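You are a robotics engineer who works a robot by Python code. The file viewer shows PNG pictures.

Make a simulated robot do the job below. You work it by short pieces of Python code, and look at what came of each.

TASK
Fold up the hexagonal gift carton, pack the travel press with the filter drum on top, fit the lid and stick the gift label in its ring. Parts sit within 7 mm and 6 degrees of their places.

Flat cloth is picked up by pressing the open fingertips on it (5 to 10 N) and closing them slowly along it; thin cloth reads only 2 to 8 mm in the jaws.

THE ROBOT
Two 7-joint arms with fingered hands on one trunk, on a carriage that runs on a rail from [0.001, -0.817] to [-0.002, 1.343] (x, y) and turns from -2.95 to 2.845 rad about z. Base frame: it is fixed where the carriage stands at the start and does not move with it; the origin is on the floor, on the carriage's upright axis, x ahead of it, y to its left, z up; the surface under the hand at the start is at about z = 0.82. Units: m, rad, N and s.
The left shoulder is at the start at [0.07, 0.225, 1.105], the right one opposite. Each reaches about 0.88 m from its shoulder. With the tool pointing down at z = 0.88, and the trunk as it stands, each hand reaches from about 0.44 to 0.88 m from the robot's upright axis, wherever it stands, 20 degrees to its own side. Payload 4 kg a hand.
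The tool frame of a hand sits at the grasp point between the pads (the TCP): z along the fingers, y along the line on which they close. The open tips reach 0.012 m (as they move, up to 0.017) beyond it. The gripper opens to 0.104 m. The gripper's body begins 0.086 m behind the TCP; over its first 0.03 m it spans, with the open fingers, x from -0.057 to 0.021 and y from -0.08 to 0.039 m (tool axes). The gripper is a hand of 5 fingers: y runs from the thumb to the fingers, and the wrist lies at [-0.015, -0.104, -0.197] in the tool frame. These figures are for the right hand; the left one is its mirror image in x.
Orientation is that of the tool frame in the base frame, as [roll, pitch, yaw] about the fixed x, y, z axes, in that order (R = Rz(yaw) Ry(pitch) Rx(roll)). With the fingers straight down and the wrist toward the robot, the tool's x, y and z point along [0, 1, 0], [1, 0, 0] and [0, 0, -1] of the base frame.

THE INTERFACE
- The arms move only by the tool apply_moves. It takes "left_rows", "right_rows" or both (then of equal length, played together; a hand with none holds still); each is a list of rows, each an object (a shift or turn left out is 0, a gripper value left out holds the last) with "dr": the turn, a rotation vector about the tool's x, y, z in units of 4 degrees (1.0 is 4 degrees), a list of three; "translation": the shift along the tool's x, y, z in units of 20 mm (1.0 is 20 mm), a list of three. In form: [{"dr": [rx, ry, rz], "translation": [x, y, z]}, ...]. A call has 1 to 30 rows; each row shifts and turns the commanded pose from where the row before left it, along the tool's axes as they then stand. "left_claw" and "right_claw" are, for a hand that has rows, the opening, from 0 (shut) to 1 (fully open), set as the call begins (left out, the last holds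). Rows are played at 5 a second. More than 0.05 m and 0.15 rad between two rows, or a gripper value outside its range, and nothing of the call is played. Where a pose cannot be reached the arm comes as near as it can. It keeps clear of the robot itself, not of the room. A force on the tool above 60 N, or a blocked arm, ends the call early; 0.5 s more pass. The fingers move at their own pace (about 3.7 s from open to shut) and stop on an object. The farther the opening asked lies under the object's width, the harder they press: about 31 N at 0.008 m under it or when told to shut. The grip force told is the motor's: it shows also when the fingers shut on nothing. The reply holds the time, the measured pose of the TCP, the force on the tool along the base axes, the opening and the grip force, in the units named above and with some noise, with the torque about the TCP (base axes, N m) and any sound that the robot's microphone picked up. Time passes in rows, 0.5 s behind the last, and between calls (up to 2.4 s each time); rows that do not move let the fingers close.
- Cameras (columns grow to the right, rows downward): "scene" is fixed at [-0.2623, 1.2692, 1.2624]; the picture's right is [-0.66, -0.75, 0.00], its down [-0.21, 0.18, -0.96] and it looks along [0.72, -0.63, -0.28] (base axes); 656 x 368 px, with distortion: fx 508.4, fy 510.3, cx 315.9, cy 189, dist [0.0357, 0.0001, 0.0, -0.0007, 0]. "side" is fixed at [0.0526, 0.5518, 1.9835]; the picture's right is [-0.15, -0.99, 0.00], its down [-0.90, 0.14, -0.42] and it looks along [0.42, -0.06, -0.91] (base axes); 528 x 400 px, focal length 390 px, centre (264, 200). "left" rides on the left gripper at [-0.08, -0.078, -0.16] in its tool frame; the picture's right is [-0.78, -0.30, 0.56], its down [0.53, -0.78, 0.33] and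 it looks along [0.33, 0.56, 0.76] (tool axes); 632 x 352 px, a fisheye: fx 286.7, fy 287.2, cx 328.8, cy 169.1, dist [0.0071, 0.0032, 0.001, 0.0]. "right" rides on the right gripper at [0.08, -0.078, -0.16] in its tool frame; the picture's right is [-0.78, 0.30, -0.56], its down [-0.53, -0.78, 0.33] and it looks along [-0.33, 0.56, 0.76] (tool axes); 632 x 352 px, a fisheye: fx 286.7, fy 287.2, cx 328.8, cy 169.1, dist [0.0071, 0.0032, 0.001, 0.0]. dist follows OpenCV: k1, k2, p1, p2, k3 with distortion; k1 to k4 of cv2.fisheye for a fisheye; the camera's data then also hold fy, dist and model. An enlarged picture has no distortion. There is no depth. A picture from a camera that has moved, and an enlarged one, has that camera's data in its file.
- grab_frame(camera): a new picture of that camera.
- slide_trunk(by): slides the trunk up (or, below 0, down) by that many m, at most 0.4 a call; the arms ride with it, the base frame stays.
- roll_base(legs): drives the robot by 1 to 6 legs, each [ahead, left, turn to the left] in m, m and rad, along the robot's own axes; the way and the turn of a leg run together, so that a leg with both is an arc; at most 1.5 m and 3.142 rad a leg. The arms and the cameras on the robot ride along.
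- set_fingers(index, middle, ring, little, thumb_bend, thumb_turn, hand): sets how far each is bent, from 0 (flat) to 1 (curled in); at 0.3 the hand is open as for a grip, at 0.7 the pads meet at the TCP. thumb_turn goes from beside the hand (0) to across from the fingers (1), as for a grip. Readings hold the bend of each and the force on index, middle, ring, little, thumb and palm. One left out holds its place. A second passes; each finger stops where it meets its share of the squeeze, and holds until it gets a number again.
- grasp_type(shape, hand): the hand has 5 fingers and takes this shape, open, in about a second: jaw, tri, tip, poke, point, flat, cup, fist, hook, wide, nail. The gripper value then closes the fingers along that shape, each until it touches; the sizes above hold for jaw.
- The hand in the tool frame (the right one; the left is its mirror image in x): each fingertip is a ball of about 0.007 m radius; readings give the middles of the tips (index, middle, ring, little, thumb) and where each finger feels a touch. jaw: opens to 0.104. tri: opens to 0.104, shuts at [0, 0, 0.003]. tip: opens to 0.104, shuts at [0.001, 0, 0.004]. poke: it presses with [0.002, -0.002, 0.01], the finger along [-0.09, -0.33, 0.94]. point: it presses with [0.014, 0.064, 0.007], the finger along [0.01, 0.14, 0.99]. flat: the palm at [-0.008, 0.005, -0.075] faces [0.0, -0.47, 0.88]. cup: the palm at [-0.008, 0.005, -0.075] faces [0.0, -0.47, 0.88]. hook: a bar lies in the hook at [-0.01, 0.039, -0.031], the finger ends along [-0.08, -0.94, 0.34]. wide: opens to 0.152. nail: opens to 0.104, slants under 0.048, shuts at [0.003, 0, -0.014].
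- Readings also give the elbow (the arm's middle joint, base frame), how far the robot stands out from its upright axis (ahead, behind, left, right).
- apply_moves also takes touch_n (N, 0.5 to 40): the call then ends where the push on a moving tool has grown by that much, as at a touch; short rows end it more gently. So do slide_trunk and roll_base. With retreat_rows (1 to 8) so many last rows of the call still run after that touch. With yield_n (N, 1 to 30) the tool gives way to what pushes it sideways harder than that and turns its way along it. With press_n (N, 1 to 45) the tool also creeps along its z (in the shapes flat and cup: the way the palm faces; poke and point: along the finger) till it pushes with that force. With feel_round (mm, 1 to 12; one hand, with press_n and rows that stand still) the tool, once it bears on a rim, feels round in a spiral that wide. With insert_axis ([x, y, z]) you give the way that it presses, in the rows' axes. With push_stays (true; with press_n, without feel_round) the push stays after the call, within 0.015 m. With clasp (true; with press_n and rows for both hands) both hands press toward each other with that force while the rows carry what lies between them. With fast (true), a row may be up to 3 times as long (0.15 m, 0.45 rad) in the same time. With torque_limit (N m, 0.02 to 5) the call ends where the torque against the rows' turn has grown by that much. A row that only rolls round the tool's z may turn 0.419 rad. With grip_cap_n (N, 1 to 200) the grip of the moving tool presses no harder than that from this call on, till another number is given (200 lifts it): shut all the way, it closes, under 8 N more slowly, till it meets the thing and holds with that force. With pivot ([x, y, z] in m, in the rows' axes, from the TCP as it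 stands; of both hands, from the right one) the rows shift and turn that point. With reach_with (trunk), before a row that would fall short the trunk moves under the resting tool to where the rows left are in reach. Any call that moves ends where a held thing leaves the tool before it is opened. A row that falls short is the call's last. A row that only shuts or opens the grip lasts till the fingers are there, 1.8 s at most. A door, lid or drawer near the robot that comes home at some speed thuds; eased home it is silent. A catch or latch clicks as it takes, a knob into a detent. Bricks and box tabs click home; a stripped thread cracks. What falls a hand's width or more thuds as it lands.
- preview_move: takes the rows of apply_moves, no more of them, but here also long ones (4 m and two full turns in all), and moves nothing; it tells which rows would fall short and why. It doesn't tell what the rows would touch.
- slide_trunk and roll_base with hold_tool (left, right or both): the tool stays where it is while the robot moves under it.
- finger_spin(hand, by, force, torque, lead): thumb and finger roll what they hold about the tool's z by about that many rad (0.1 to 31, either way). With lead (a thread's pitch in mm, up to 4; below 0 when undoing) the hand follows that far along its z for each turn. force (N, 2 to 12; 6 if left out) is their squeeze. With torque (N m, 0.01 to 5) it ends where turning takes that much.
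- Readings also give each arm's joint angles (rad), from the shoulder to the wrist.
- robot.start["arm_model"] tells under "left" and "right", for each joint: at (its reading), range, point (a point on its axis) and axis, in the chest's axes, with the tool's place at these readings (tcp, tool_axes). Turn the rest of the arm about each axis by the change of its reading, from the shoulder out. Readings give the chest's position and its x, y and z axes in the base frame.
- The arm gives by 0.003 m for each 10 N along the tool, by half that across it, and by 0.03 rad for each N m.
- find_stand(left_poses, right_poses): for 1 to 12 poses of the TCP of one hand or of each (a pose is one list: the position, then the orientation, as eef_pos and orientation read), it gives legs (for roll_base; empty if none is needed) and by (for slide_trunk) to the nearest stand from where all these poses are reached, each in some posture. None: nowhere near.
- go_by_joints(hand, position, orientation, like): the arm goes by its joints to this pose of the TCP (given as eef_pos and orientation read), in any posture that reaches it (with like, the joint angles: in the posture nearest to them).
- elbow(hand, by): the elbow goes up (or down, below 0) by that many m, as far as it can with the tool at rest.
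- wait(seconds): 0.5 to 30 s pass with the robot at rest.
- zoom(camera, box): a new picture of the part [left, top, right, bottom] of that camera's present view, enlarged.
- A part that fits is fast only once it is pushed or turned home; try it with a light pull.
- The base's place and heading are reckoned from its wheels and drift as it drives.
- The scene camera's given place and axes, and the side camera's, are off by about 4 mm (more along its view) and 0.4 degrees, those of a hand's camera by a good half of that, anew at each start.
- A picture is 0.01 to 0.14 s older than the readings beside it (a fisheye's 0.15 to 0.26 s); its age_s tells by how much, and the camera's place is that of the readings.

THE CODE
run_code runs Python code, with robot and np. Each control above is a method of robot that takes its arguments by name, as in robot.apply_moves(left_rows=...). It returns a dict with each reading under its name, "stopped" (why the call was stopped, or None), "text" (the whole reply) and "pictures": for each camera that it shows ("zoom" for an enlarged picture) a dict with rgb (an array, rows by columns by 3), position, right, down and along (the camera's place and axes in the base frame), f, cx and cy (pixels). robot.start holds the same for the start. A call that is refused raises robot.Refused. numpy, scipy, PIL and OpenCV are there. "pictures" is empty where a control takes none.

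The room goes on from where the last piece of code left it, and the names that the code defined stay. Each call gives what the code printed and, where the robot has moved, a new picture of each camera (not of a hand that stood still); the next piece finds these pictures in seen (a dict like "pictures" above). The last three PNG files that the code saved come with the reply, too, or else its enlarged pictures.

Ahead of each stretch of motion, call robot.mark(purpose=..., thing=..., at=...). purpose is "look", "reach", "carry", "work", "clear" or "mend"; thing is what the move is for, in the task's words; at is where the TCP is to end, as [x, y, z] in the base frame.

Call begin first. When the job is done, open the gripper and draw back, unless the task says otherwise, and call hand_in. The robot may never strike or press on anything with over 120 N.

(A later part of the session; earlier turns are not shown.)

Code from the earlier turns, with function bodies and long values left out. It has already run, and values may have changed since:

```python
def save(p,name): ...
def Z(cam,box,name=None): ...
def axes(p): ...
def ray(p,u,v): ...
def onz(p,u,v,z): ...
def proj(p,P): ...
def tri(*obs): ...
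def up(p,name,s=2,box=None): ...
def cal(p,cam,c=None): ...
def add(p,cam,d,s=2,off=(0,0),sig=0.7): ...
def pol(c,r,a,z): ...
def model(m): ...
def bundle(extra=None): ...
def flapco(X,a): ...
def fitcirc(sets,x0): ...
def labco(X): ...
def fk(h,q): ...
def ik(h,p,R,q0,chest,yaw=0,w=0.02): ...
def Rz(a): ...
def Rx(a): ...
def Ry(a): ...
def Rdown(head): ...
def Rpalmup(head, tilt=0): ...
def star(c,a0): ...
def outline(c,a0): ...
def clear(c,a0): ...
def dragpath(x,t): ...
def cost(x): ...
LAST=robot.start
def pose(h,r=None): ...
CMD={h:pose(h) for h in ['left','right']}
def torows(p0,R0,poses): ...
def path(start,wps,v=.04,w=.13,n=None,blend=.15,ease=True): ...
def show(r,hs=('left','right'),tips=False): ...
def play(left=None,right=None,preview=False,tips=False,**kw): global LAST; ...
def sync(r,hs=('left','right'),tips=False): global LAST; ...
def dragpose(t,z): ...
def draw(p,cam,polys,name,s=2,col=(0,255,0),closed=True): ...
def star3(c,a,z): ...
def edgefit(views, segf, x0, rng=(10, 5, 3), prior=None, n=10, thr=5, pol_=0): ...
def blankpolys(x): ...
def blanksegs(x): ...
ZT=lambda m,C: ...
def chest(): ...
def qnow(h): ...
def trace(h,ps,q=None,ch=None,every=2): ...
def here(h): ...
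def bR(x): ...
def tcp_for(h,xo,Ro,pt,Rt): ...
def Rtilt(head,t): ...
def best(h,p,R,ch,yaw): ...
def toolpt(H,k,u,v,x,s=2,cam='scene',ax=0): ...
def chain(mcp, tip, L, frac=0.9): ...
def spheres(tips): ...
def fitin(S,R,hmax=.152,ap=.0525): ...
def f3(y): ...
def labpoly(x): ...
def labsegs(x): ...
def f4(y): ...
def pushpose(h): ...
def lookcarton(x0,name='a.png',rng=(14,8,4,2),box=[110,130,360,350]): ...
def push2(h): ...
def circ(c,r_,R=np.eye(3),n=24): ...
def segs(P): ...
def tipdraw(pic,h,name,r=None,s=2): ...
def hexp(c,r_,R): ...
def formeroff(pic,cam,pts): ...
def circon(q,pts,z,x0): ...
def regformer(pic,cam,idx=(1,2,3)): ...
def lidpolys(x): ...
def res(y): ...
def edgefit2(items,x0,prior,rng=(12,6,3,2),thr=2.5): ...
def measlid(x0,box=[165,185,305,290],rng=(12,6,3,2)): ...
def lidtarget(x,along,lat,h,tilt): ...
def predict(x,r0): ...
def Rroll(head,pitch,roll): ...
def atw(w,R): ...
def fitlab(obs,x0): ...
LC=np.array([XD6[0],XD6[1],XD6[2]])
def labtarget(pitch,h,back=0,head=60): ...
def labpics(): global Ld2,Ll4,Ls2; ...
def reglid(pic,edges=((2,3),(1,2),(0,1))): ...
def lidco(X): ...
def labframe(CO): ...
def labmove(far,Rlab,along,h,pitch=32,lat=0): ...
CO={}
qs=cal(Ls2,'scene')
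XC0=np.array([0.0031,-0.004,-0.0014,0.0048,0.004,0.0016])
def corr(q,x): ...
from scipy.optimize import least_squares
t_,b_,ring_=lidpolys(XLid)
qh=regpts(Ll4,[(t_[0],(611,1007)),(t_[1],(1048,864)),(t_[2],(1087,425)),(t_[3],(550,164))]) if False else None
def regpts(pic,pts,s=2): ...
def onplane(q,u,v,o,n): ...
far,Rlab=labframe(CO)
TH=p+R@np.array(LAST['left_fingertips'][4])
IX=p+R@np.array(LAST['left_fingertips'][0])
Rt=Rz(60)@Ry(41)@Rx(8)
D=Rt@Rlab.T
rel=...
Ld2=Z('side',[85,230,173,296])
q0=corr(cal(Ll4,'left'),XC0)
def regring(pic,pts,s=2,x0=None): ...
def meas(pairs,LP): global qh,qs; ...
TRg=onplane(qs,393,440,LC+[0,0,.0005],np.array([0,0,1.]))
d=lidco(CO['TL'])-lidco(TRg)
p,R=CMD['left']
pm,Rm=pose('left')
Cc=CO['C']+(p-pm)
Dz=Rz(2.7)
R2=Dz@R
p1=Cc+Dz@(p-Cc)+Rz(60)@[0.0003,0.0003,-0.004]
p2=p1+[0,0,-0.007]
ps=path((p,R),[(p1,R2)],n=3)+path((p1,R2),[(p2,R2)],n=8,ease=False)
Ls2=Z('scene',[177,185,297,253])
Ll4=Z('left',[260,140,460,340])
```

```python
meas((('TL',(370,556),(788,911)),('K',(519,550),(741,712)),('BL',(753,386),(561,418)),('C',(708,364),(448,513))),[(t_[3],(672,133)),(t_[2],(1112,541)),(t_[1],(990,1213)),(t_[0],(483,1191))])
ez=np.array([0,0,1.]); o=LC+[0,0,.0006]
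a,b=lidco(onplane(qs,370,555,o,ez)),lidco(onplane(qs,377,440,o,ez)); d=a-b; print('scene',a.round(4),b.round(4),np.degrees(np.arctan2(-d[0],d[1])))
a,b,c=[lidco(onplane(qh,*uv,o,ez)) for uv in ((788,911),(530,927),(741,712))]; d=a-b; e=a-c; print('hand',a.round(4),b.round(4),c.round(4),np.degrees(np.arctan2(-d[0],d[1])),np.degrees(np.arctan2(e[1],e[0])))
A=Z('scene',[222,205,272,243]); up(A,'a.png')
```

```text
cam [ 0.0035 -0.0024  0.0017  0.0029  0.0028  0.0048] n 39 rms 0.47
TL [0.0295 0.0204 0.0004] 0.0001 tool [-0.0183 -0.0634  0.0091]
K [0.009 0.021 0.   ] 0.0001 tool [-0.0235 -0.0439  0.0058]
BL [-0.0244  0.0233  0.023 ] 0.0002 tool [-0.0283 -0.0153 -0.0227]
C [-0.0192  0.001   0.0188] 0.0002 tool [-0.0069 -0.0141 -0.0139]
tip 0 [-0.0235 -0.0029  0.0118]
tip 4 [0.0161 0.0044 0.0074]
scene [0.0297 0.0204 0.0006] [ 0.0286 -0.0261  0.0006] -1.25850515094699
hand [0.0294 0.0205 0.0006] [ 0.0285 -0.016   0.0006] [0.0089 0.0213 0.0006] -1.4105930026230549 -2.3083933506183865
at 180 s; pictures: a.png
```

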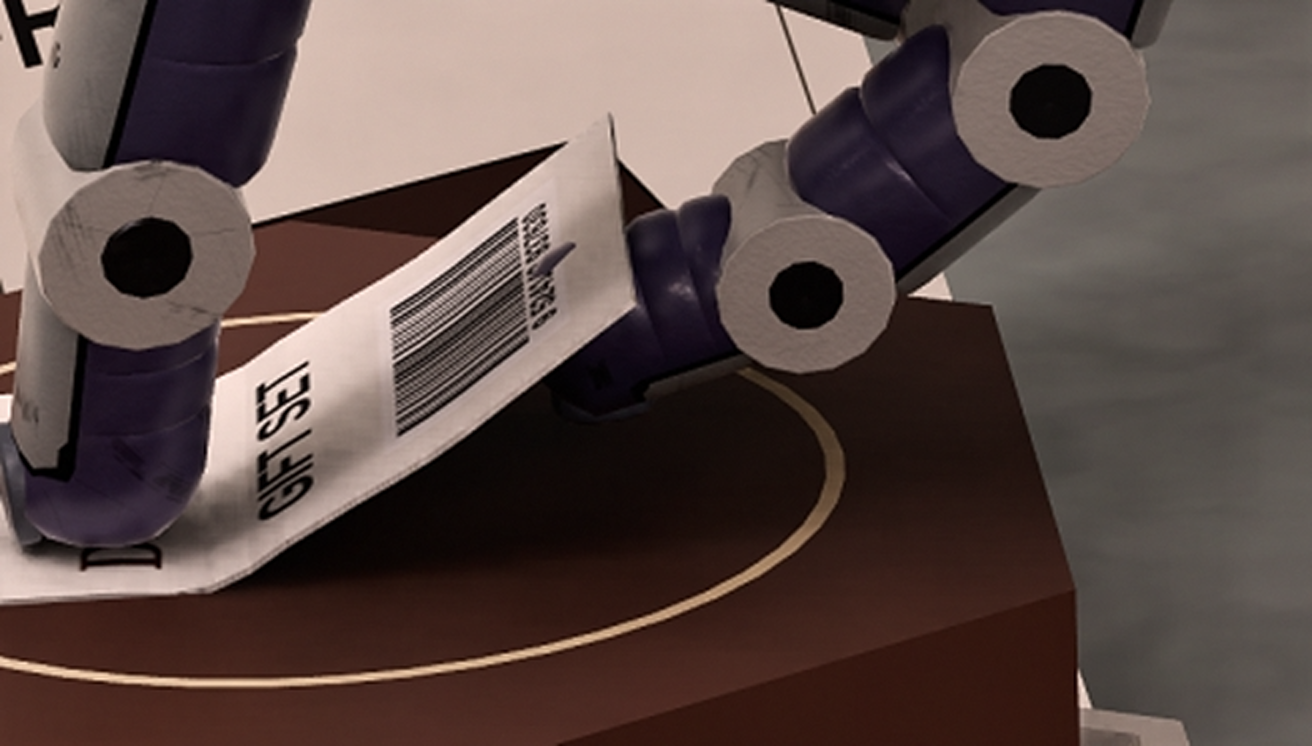

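```python
p,R=CMD['left']
r=play(left=path((p,R),[(p+[0,0,-0.003],R)],n=6,ease=False),touch_n=4,tips=True)
if LAST['left_finger forces'][4]>3.5:
    r=robot.set_fingers(index=1.0,hand='left'); sync(r,['left'],tips=True)
Ls2=Z('scene',[177,185,297,253]); Ll4=Z('left',[260,140,460,340]); up(Ls2,'a.png'); up(Ll4,'b.png')
```

```text
left 6 rows; off by [-0.0005 -0.0001  0.0024] 0.003
t 180.8 stopped stopped in row 5 (left hand): the held thing left the tool; the commanded pose is now the measured one | stopped in row 5 (left hand): the held thing left the tool; the commanded pose is now the measured one
   left_touch [[0.0003, -0.0179, -0.0178], None, None, None, [-0.0026, -0.0497, 0.0096]]
   left joints allow a turn about the tool's z of [0.524, -0.873]
   stopped in row 5 (left hand) the held thing left the tool; the commanded pose is now the measured one
  left [0.3868 0.8447 0.977 ] [-3.012 -0.213 -0.296] F [0.4, 0.9, 0.8] T [0.01, -0.03, -0.03] open 0.0263 grip 0.6 ff [0.6, 0.0, 0.0, 0.1, 1.1, 0.0]
     q [1.03, 1.314, -1.506, 0.7, 2.295, -1.525, -2.698] elbow [0.161, 0.7289, 1.3002]
     tips [[-0.0025, -0.0136, -0.0158], [0.0084, -0.0017, -0.0592], [0.0249, -0.0042, -0.0664], [0.0359, -0.0062, -0.0711], [-0.0004, -0.0507, 0.003]] bend [0.81, 1.0, 1.0, 1.0, 0.37, 1.0]
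  chest [-0.0007, 0.1776, 1.3549] [0.0009, 0.1807, -0.004]
at 181 s; pictures: scene, side, a.png, b.png
```

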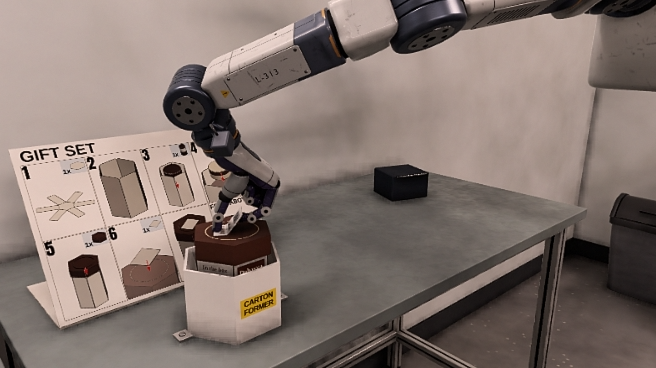

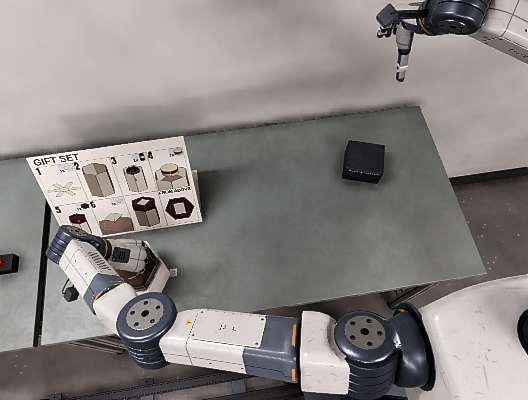

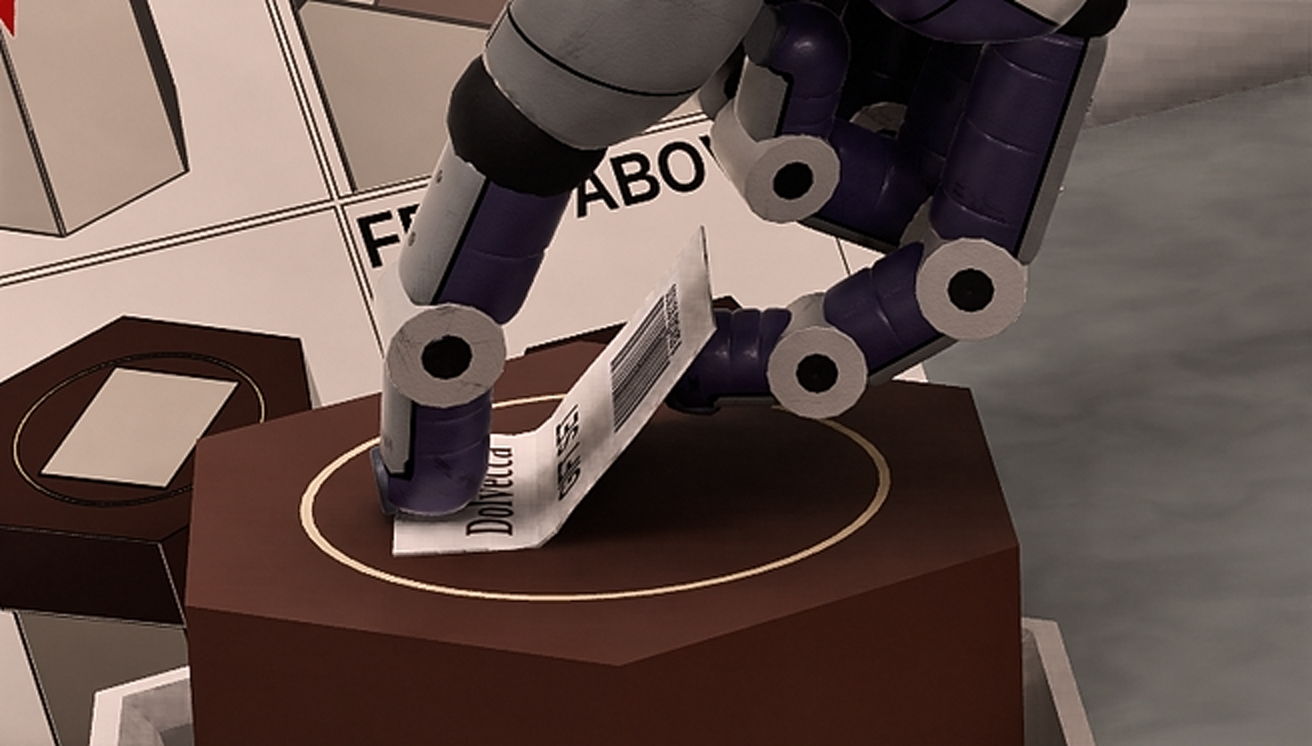

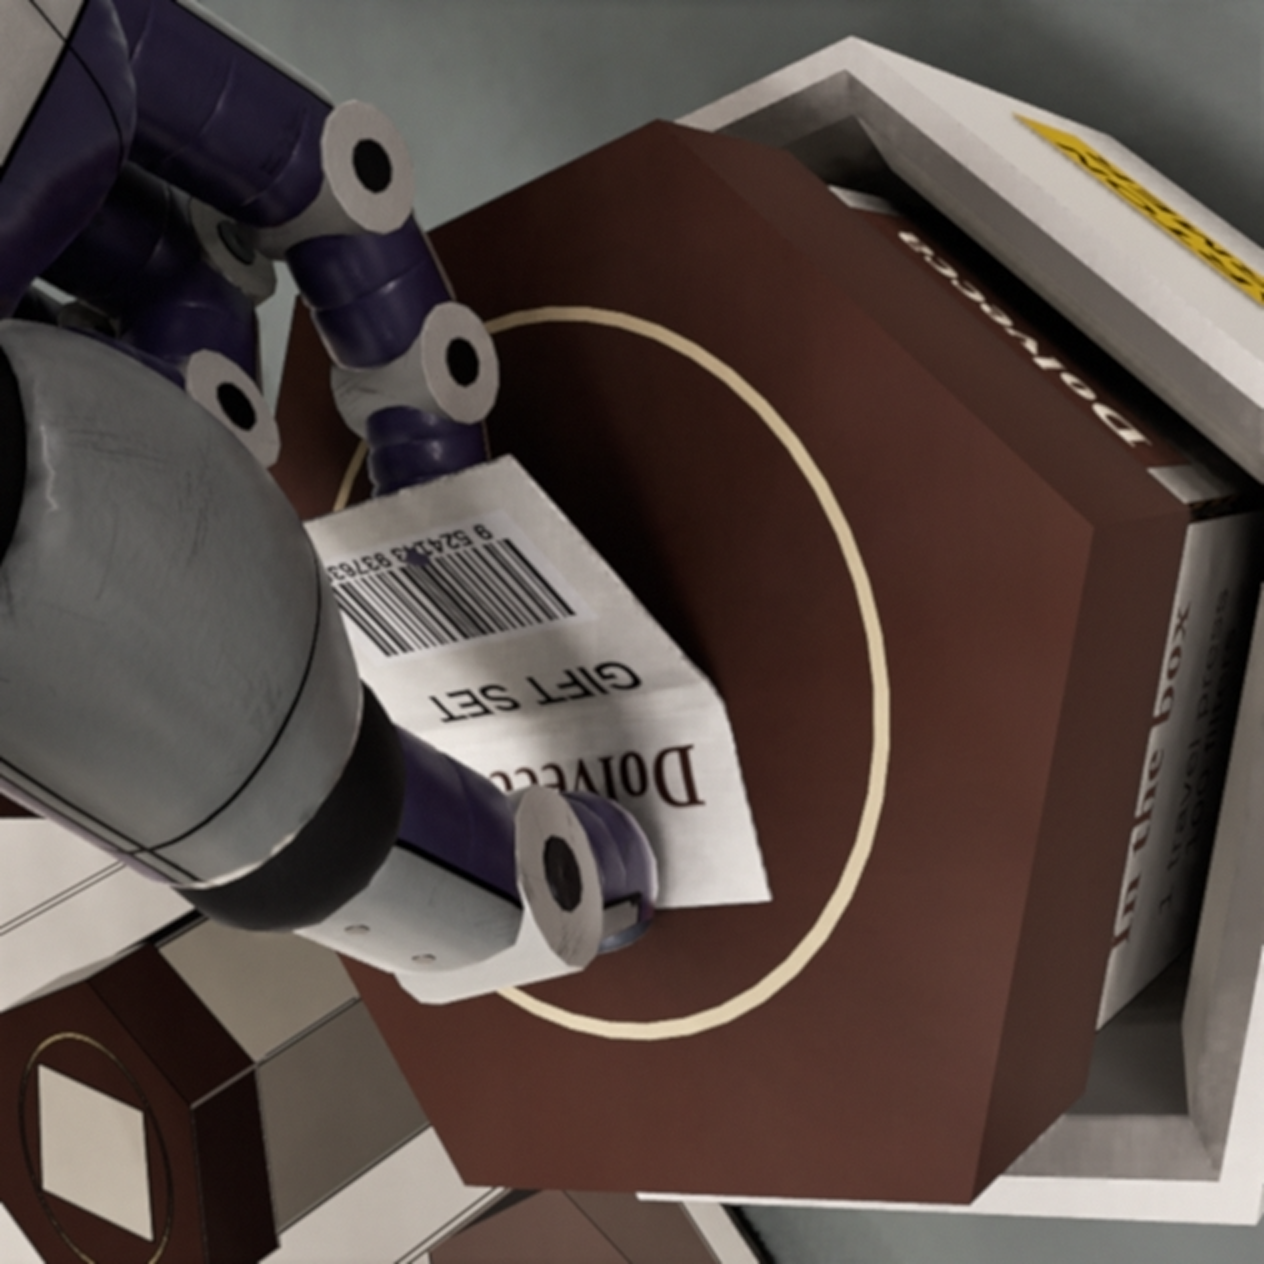

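```python
A=Z('scene',[165,195,305,305]); B=Z('left',[360,130,540,350]); Cq=Z('side',[100,235,180,305]); up(A,'a.png'); up(B,'b.png'); up(Cq,'c.png')
qs=cal(Ls2,'scene')
for nm,uv0,uv1 in (('1',(165,608),(188,606)),('2',(599,667),(620,665)),('3',(1000,548),(1019,545)),('4',(953,391),(973,390)),('0',(178,439),(198,437))):
    print(nm,(lidco(onplane(qs,*uv1,LC,ez))-lidco(onplane(qs,*uv0,LC,ez))).round(4))
p,R=pose('left')
for i in (0,4): print('tip',i,lidco(p+R@np.array(LAST['left_fingertips'][i])).round(4))
```

```text
1 [-0.0031 -0.0001  0.    ]
2 [-0.0028 -0.0002  0.    ]
3 [-0.0027 -0.0006  0.    ]
4 [-0.003   0.0001  0.    ]
0 [-0.0029 -0.0003  0.    ]
tip 0 [-0.0193 -0.0026  0.021 ]
tip 4 [0.02   0.0014 0.0079]
at 181 s; pictures: a.png, b.png, c.png
```

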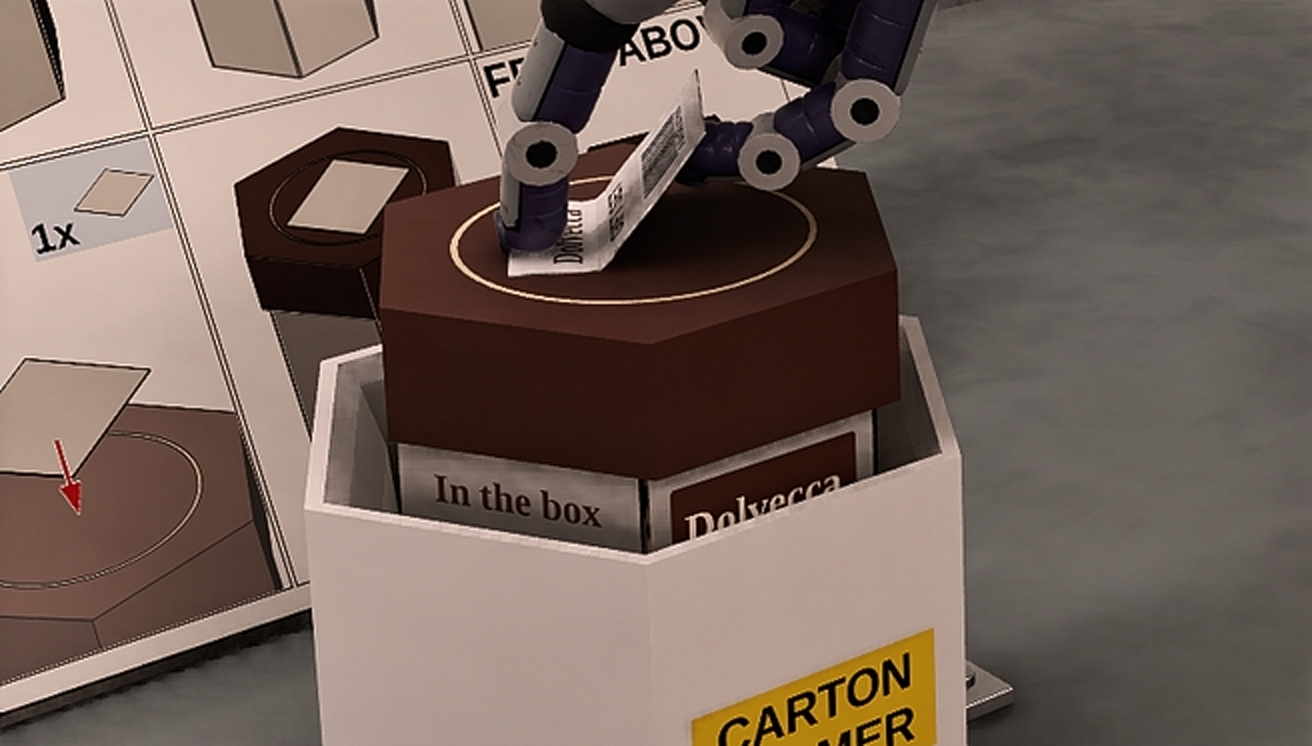

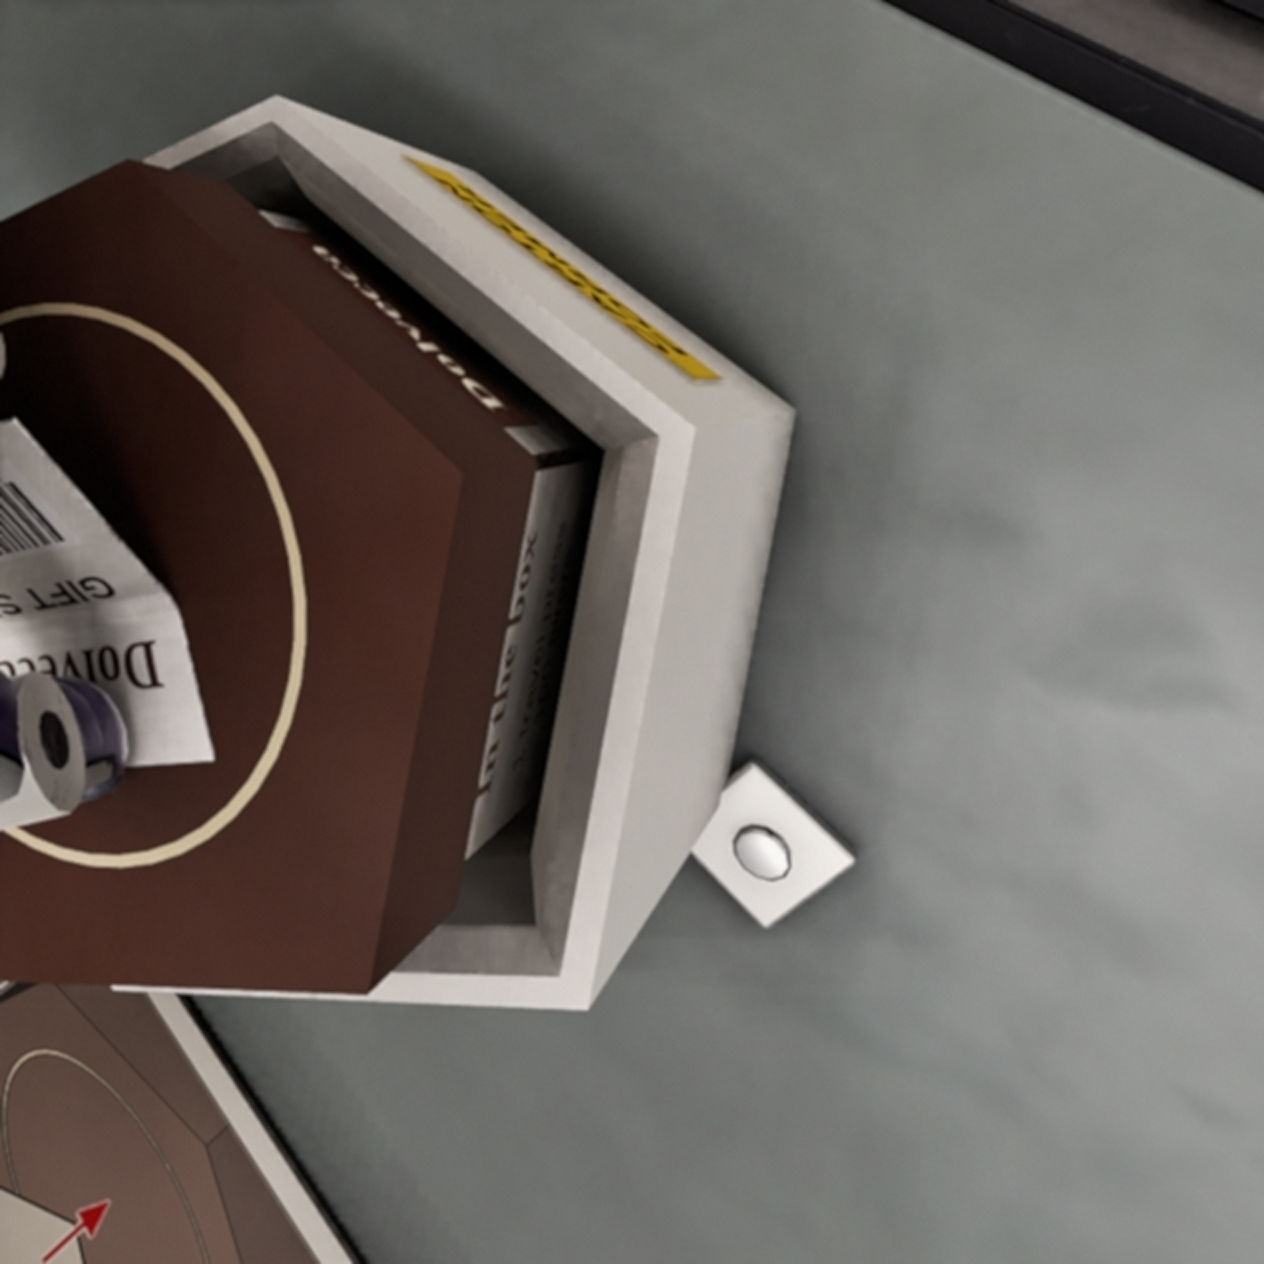

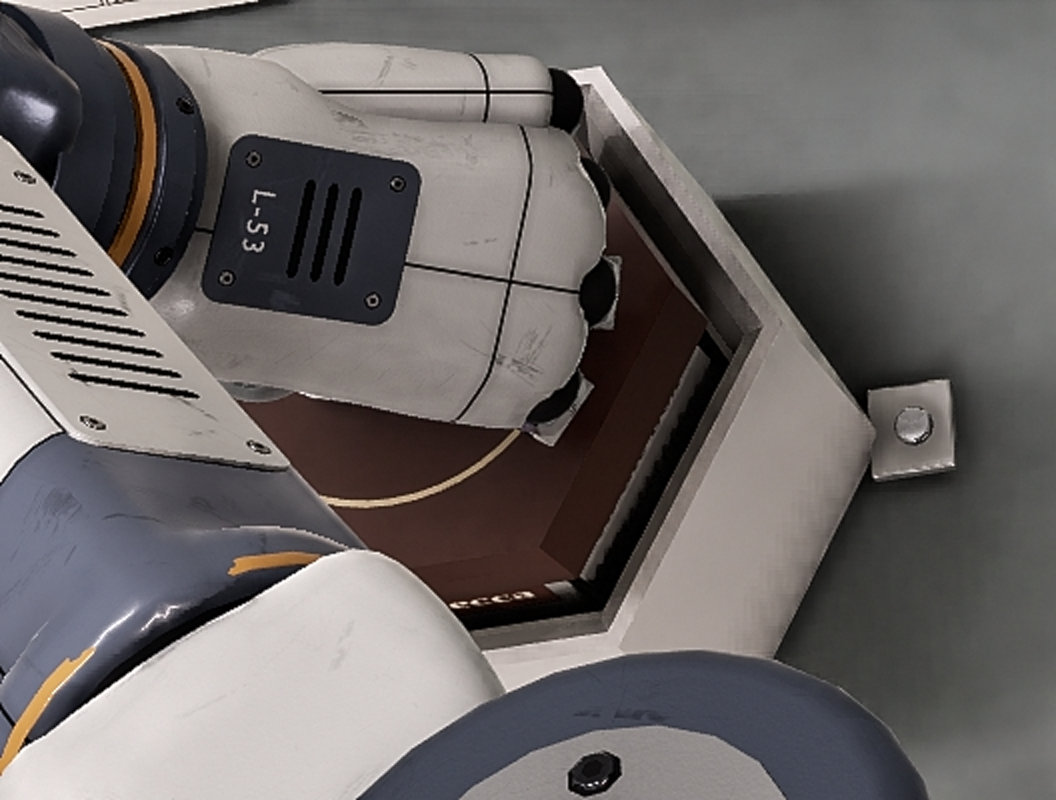

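```python
r=robot.set_fingers(index=1.0,hand='left'); sync(r,['left'],tips=True)
Ls2=Z('scene',[177,185,297,253]); Ll4=Z('left',[260,140,460,340]); up(Ls2,'a.png'); up(Ll4,'b.png')
```

```text
t 182.1 stopped None | chest axes: [[1.0, 0.0007, 0.0], [-0.0007, 1.0, 0.0004], [0.0, -0.0004, 1.0]]
   left_mean force [1.45, 0.59, 3.56]
   left_touch [[-0.0027, -0.0223, -0.035], None, None, None, [-0.0117, -0.053, 0.0104]]
   right_mean force [-0.26, -0.3, 0.15]
  left [0.3864 0.8439 0.9772] [-3.012 -0.212 -0.296] F [1.5, 0.4, 3.3] T [0.19, 0.0, -0.07] open 0.0315 grip 2.0 ff [0.3, 0.0, 0.0, 0.0, 3.6, 0.1]
     q [1.033, 1.318, -1.506, 0.709, 2.292, -1.522, -2.695] elbow [0.1584, 0.728, 1.3019]
     tips [[-0.0044, -0.0166, -0.0317], [0.0084, -0.0017, -0.0592], [0.0249, -0.0042, -0.0664], [0.0359, -0.0062, -0.0711], [-0.0069, -0.0484, 0.0015]] bend [0.87, 1.0, 1.0, 1.0, 0.38, 1.0]
  chest [-0.0005, 0.1774, 1.3549] [0.0009, 0.1807, -0.004]
at 182 s; pictures: scene, left, side, a.png, b.png
```

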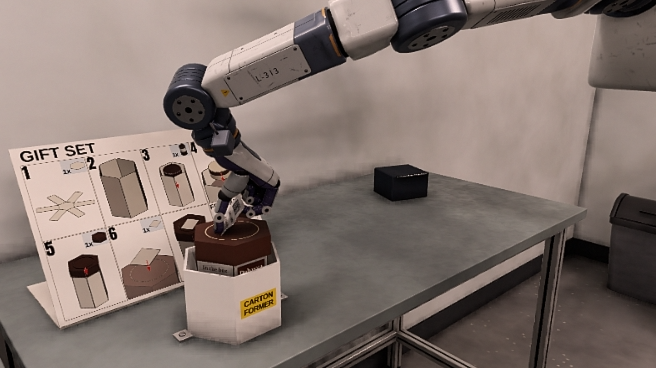

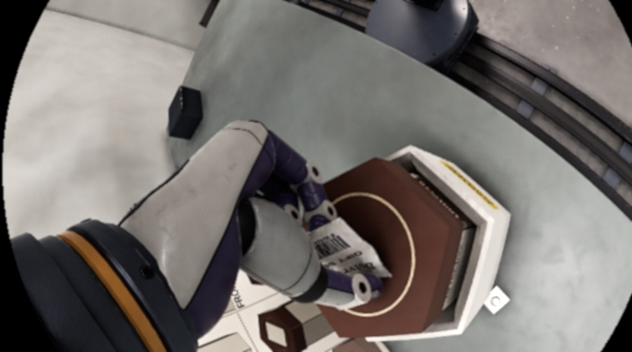

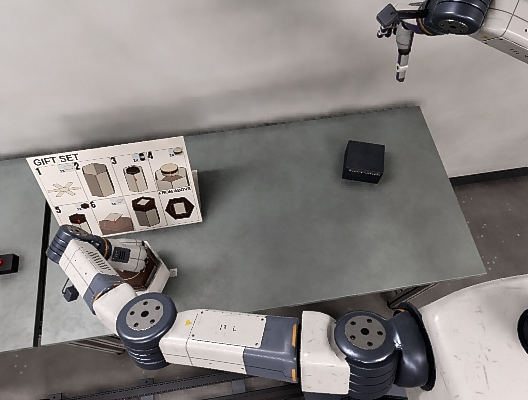

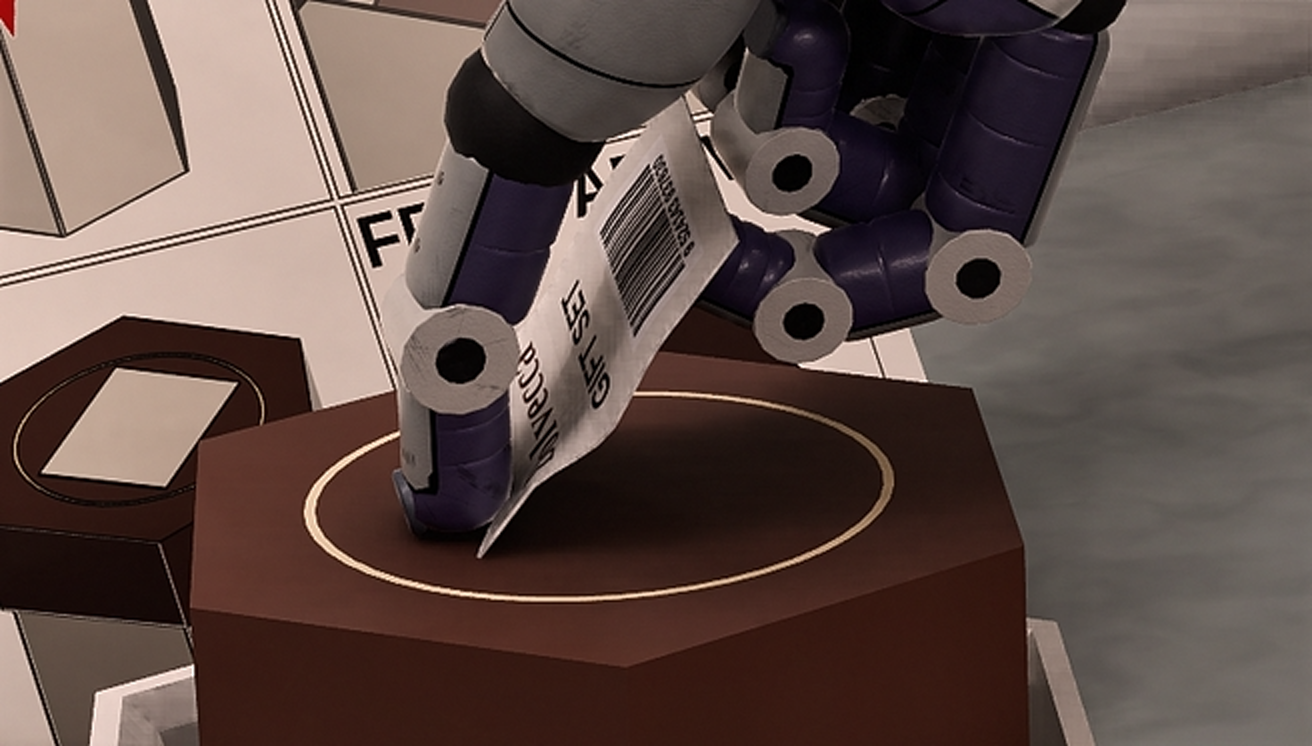

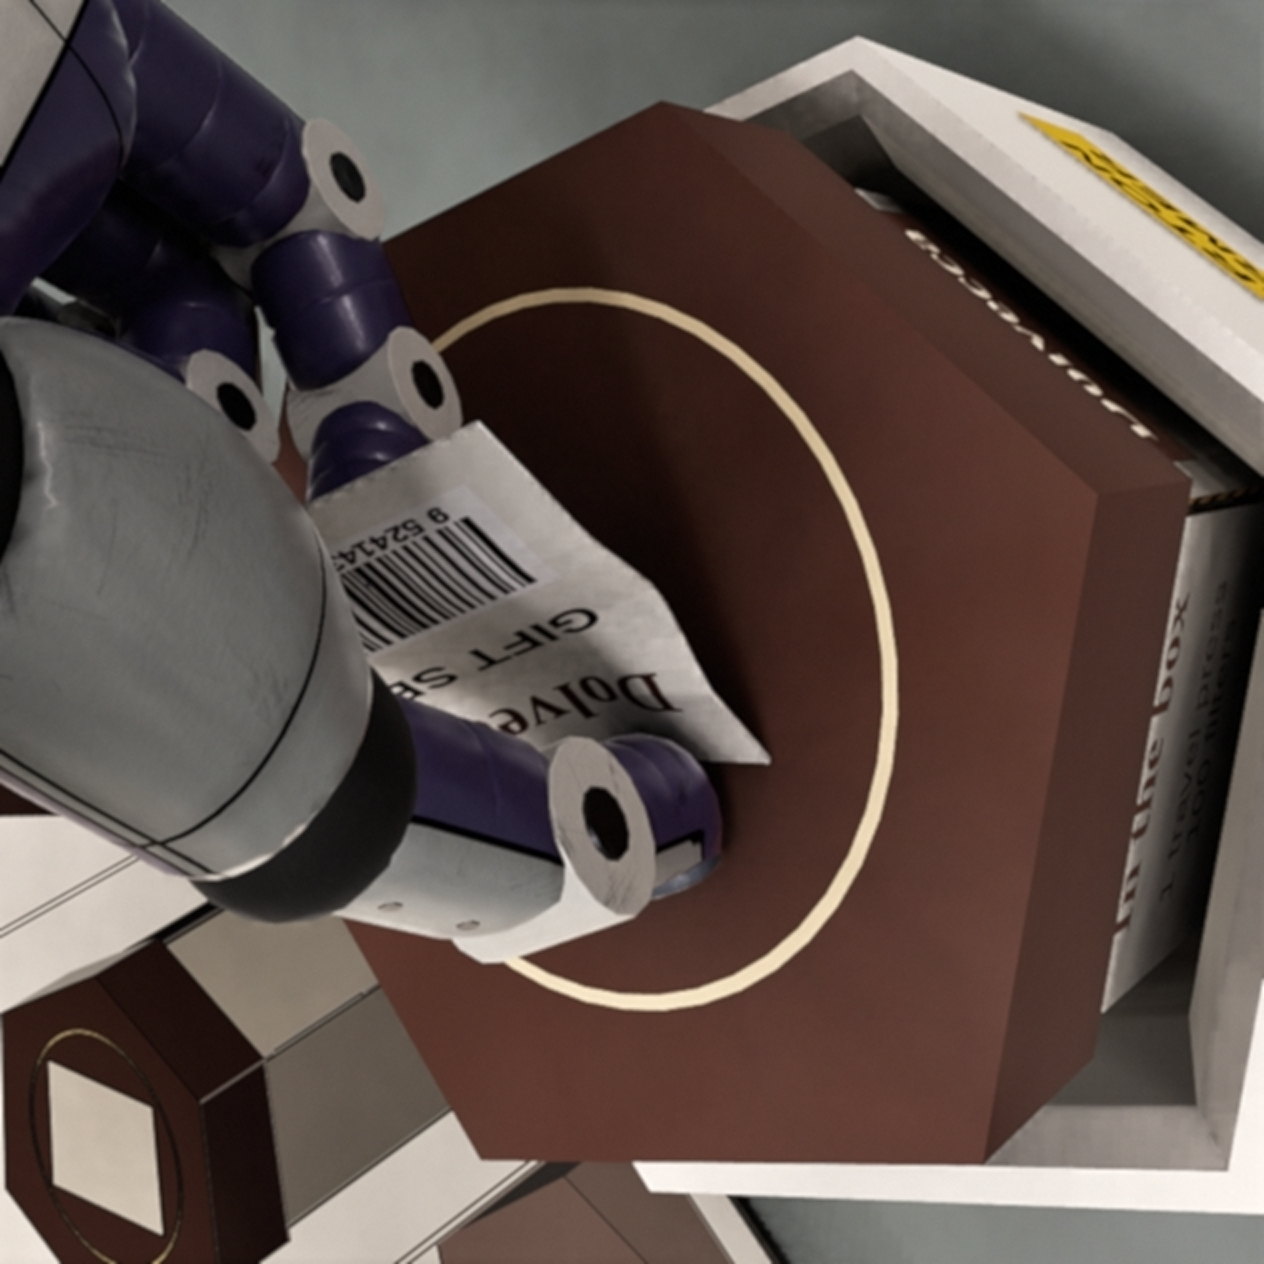

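```python
A=Z('scene',[205,188,285,242]); B=Z('left',[285,180,405,300]); up(A,'a.png'); up(B,'b.png')
p,R=pose('left')
for i in (0,4): print('tip',i,lidco(p+R@np.array(LAST['left_fingertips'][i])).round(4),'touch',lidco(p+R@np.array(LAST['left_touch'][i])).round(4))
qs=cal(Ls2,'scene')
for nm,uv0,uv1 in (('1',(165,608),(191,608)),('2',(599,667),(625,667)),('3',(1000,548),(1024,547)),('4',(953,391),(973,390)),('0',(178,439),(201,441))):
    print(nm,(lidco(onplane(qs,*uv1,LC,ez))-lidco(onplane(qs,*uv0,LC,ez))).round(4))
```

```text
tip 0 [-0.0205  0.0027  0.0366] touch [-0.0153  0.003   0.0408]
tip 4 [0.0152 0.0072 0.0079] touch [ 0.0201  0.0114 -0.0012]
1 [-0.0035  0.0007  0.    ]
2 [-0.0034  0.0007  0.    ]
3 [-0.0034  0.0003  0.    ]
4 [-0.003   0.0001  0.    ]
0 [-0.0034  0.0015  0.    ]
at 184 s; pictures: a.png, b.png
```

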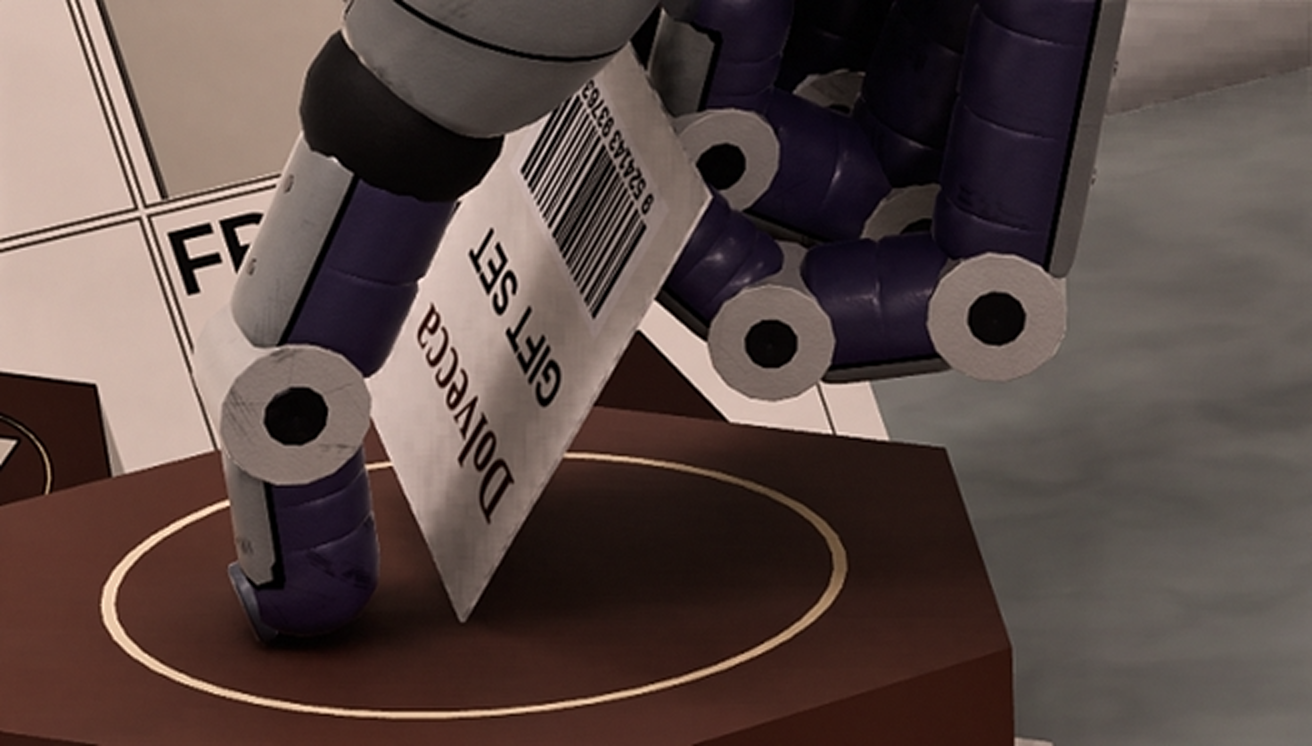

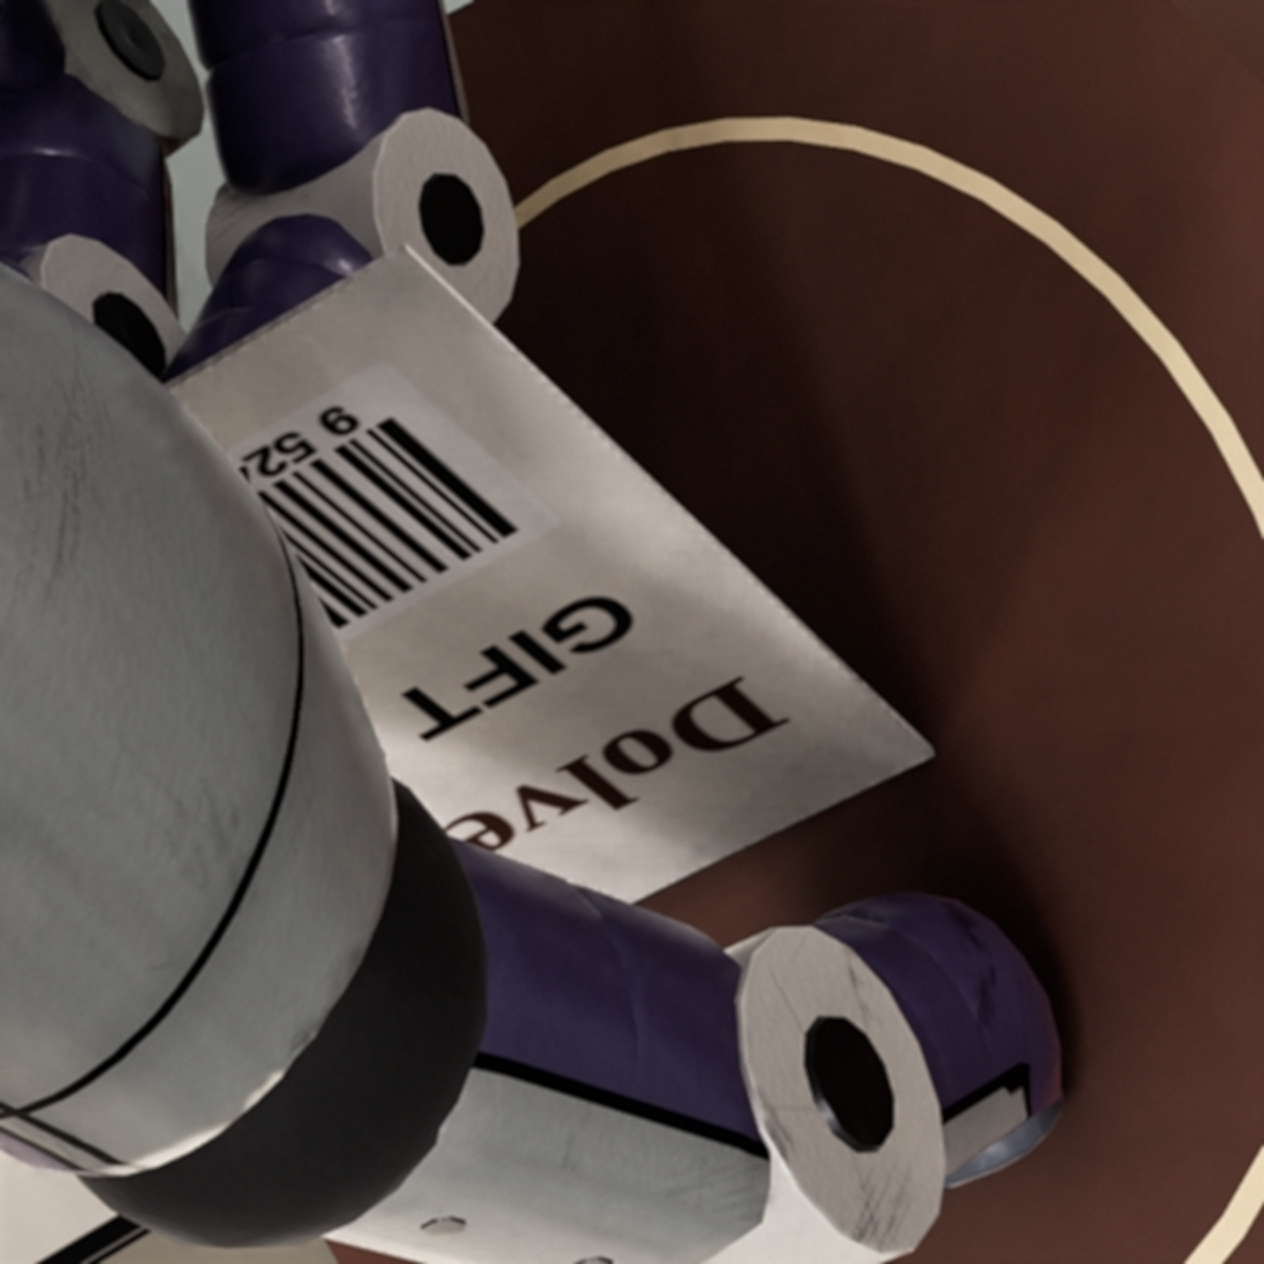

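```python
Ls2,Ll4=A,B
qh=corr(cal(B,'left'),np.array([0.0035,-0.0024,0.0017,0.0029,0.0028,0.0048])); qs=cal(A,'scene')
for k,a,b in (('TL',(464,624),(936,753)),('BL',(714,196),(407,244)),('DIP',(771,343),(451,218)),('bc1',(595,318),(517,529)),('bc2',(647,227),(394,418)),('TIP',(296,415),(848,1083))):
    X,e=tri((qs,a[0]/2,a[1]/2),(qh,b[0]/2,b[1]/2)); CO[k]=X; print(k,lidco(X).round(4),np.round(e[0],4))
# far edge direction from the two views
def edgedir(q1,a1,b1,q2,a2,b2):
    n1=np.cross(ray(q1,a1[0]/2,a1[1]/2)[1],ray(q1,b1[0]/2,b1[1]/2)[1]); n2=np.cross(ray(q2,a2[0]/2,a2[1]/2)[1],ray(q2,b2[0]/2,b2[1]/2)[1]); d=np.cross(n1,n2); return d/np.linalg.norm(d)
d=edgedir(qs,(464,624),(373,415),qh,(936,753),(636,902)); print(Rz(-60)@d)
A2=Z('scene',[205,188,285,242]); print('change',np.abs(A2['rgb'].astype(float).mean(2)/A2['rgb'].mean()-A['rgb'].astype(float).mean(2)/A['rgb'].mean()).mean()); up(A2,'a.png')
Cq=Z('right',[0,0,632,352]); print(proj(Cq,LC)); save(Cq['rgb'],'c.png') if False else None
```

```text
TL [-0.0006  0.0157  0.0006] 0.0005
BL [-0.0297  0.0272  0.0528] 0.0003
DIP [-0.0367  0.0109  0.0299] 0.0
bc1 [-0.0169  0.0156  0.0357] 0.0002
bc2 [-0.0228  0.0184  0.0468] 0.0002
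TIP [0.0155 0.024  0.0294] 0.0006
[ 0.2043 -0.9378  0.2807]
change 0.009321115636739903
[[-378.5759  306.5894]]
at 184 s; pictures: a.png
```

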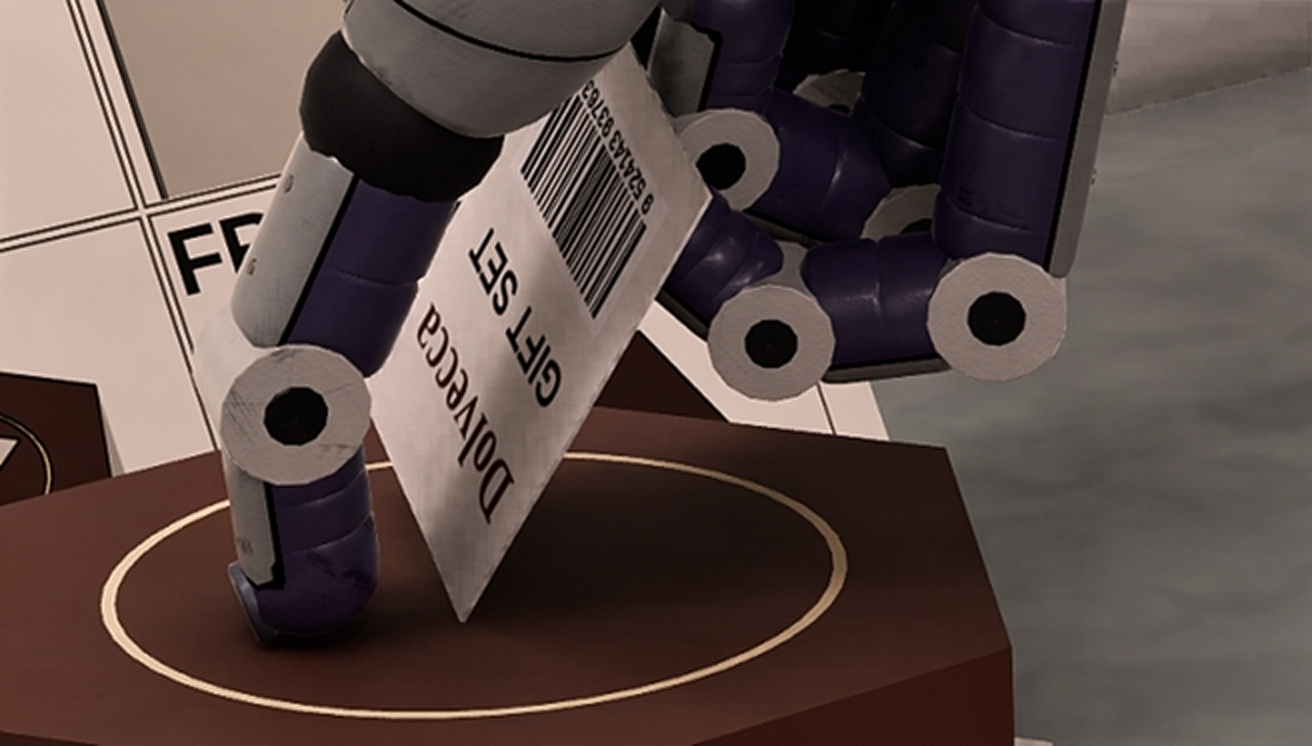

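```python
r=robot.wait(seconds=0.5); sync(r,['left'],tips=True); b0=np.array(LAST['left_fingertips'][0])
A2=Z('scene',[205,188,285,242]); ch_=np.abs(A2['rgb'].astype(float).mean(2)/A2['rgb'].mean()-A['rgb'].astype(float).mean(2)/A['rgb'].mean()).mean(); print('change',ch_)
if ch_>0.02:
    r=robot.wait(seconds=0.5); sync(r,['left'],tips=True)
    if np.linalg.norm(np.array(LAST['left_fingertips'][0])-b0)>0.0006:
        r=robot.set_fingers(index=LAST['left_bend'][0],hand='left'); sync(r,['left'],tips=True)
Ls2=Z('scene',[177,185,297,253]); Ll4=Z('left',[260,140,460,340]); up(Ls2,'a.png'); up(Ll4,'b.png')
p,R=pose('left')
for i in (0,4): print('tip',i,lidco(p+R@np.array(LAST['left_fingertips'][i])).round(4))
```

```text
t 184.1 stopped None | chest axes: [[1.0, 0.0007, 0.0002], [-0.0007, 1.0, 0.0007], [-0.0002, -0.0007, 1.0]]
   left_mean force [1.72, -0.19, 4.83]
   left_touch [None, None, None, None, [-0.0175, -0.0524, 0.0089]]
   right_mean force [0.74, 0.0, -0.22]
  left [0.3877 0.8452 0.9785] [-3.01  -0.213 -0.298] F [2.3, -0.2, 5.0] T [0.24, -0.04, -0.04] open 0.0394 grip 1.9 ff [0.1, 0.0, 0.0, 0.0, 4.7, 0.0]
     q [1.035, 1.318, -1.506, 0.709, 2.29, -1.522, -2.695] elbow [0.1584, 0.728, 1.3019]
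     tips [[-0.0017, -0.0091, -0.036], [0.0084, -0.0017, -0.0592], [0.0249, -0.0042, -0.0664], [0.0359, -0.0062, -0.0711], [-0.0123, -0.0476, 0.002]] bend [0.88, 1.0, 1.0, 1.0, 0.35, 0.96]
  chest [0.0, 0.1784, 1.3545] [0.0009, 0.1807, -0.004]
change 0.048086097340483996
t 184.6 stopped None | chest axes: [[1.0, 0.0007, 0.0001], [-0.0007, 1.0, 0.0007], [-0.0001, -0.0007, 1.0]]
   left_mean force [1.61, -0.19, 4.7]
   left_touch [None, None, None, None, [-0.0172, -0.0517, 0.0083]]
   right_mean force [0.02, 0.11, -0.38]
  left [0.3877 0.8452 0.9785] [-3.01  -0.212 -0.298] F [1.3, -0.8, 5.0] T [0.25, 0.04, -0.08] open 0.0398 grip 2.0 ff [0.0, 0.0, 0.0, 0.0, 4.4, 0.1]
     q [1.035, 1.318, -1.506, 0.709, 2.29, -1.522, -2.695] elbow [0.1584, 0.728, 1.3019]
     tips [[-0.0017, -0.0091, -0.036], [0.0084, -0.0017, -0.0592], [0.0249, -0.0042, -0.0664], [0.0359, -0.0062, -0.0711], [-0.0123, -0.0476, 0.002]] bend [0.88, 1.0, 1.0, 1.0, 0.35, 0.96]
  chest [0.0, 0.1784, 1.3545] [0.0009, 0.1807, -0.004]
tip 0 [-0.0262 -0.0015  0.0417]
tip 4 [0.0151 0.0115 0.0075]
at 185 s; pictures: scene, left, side, a.png, b.png
```

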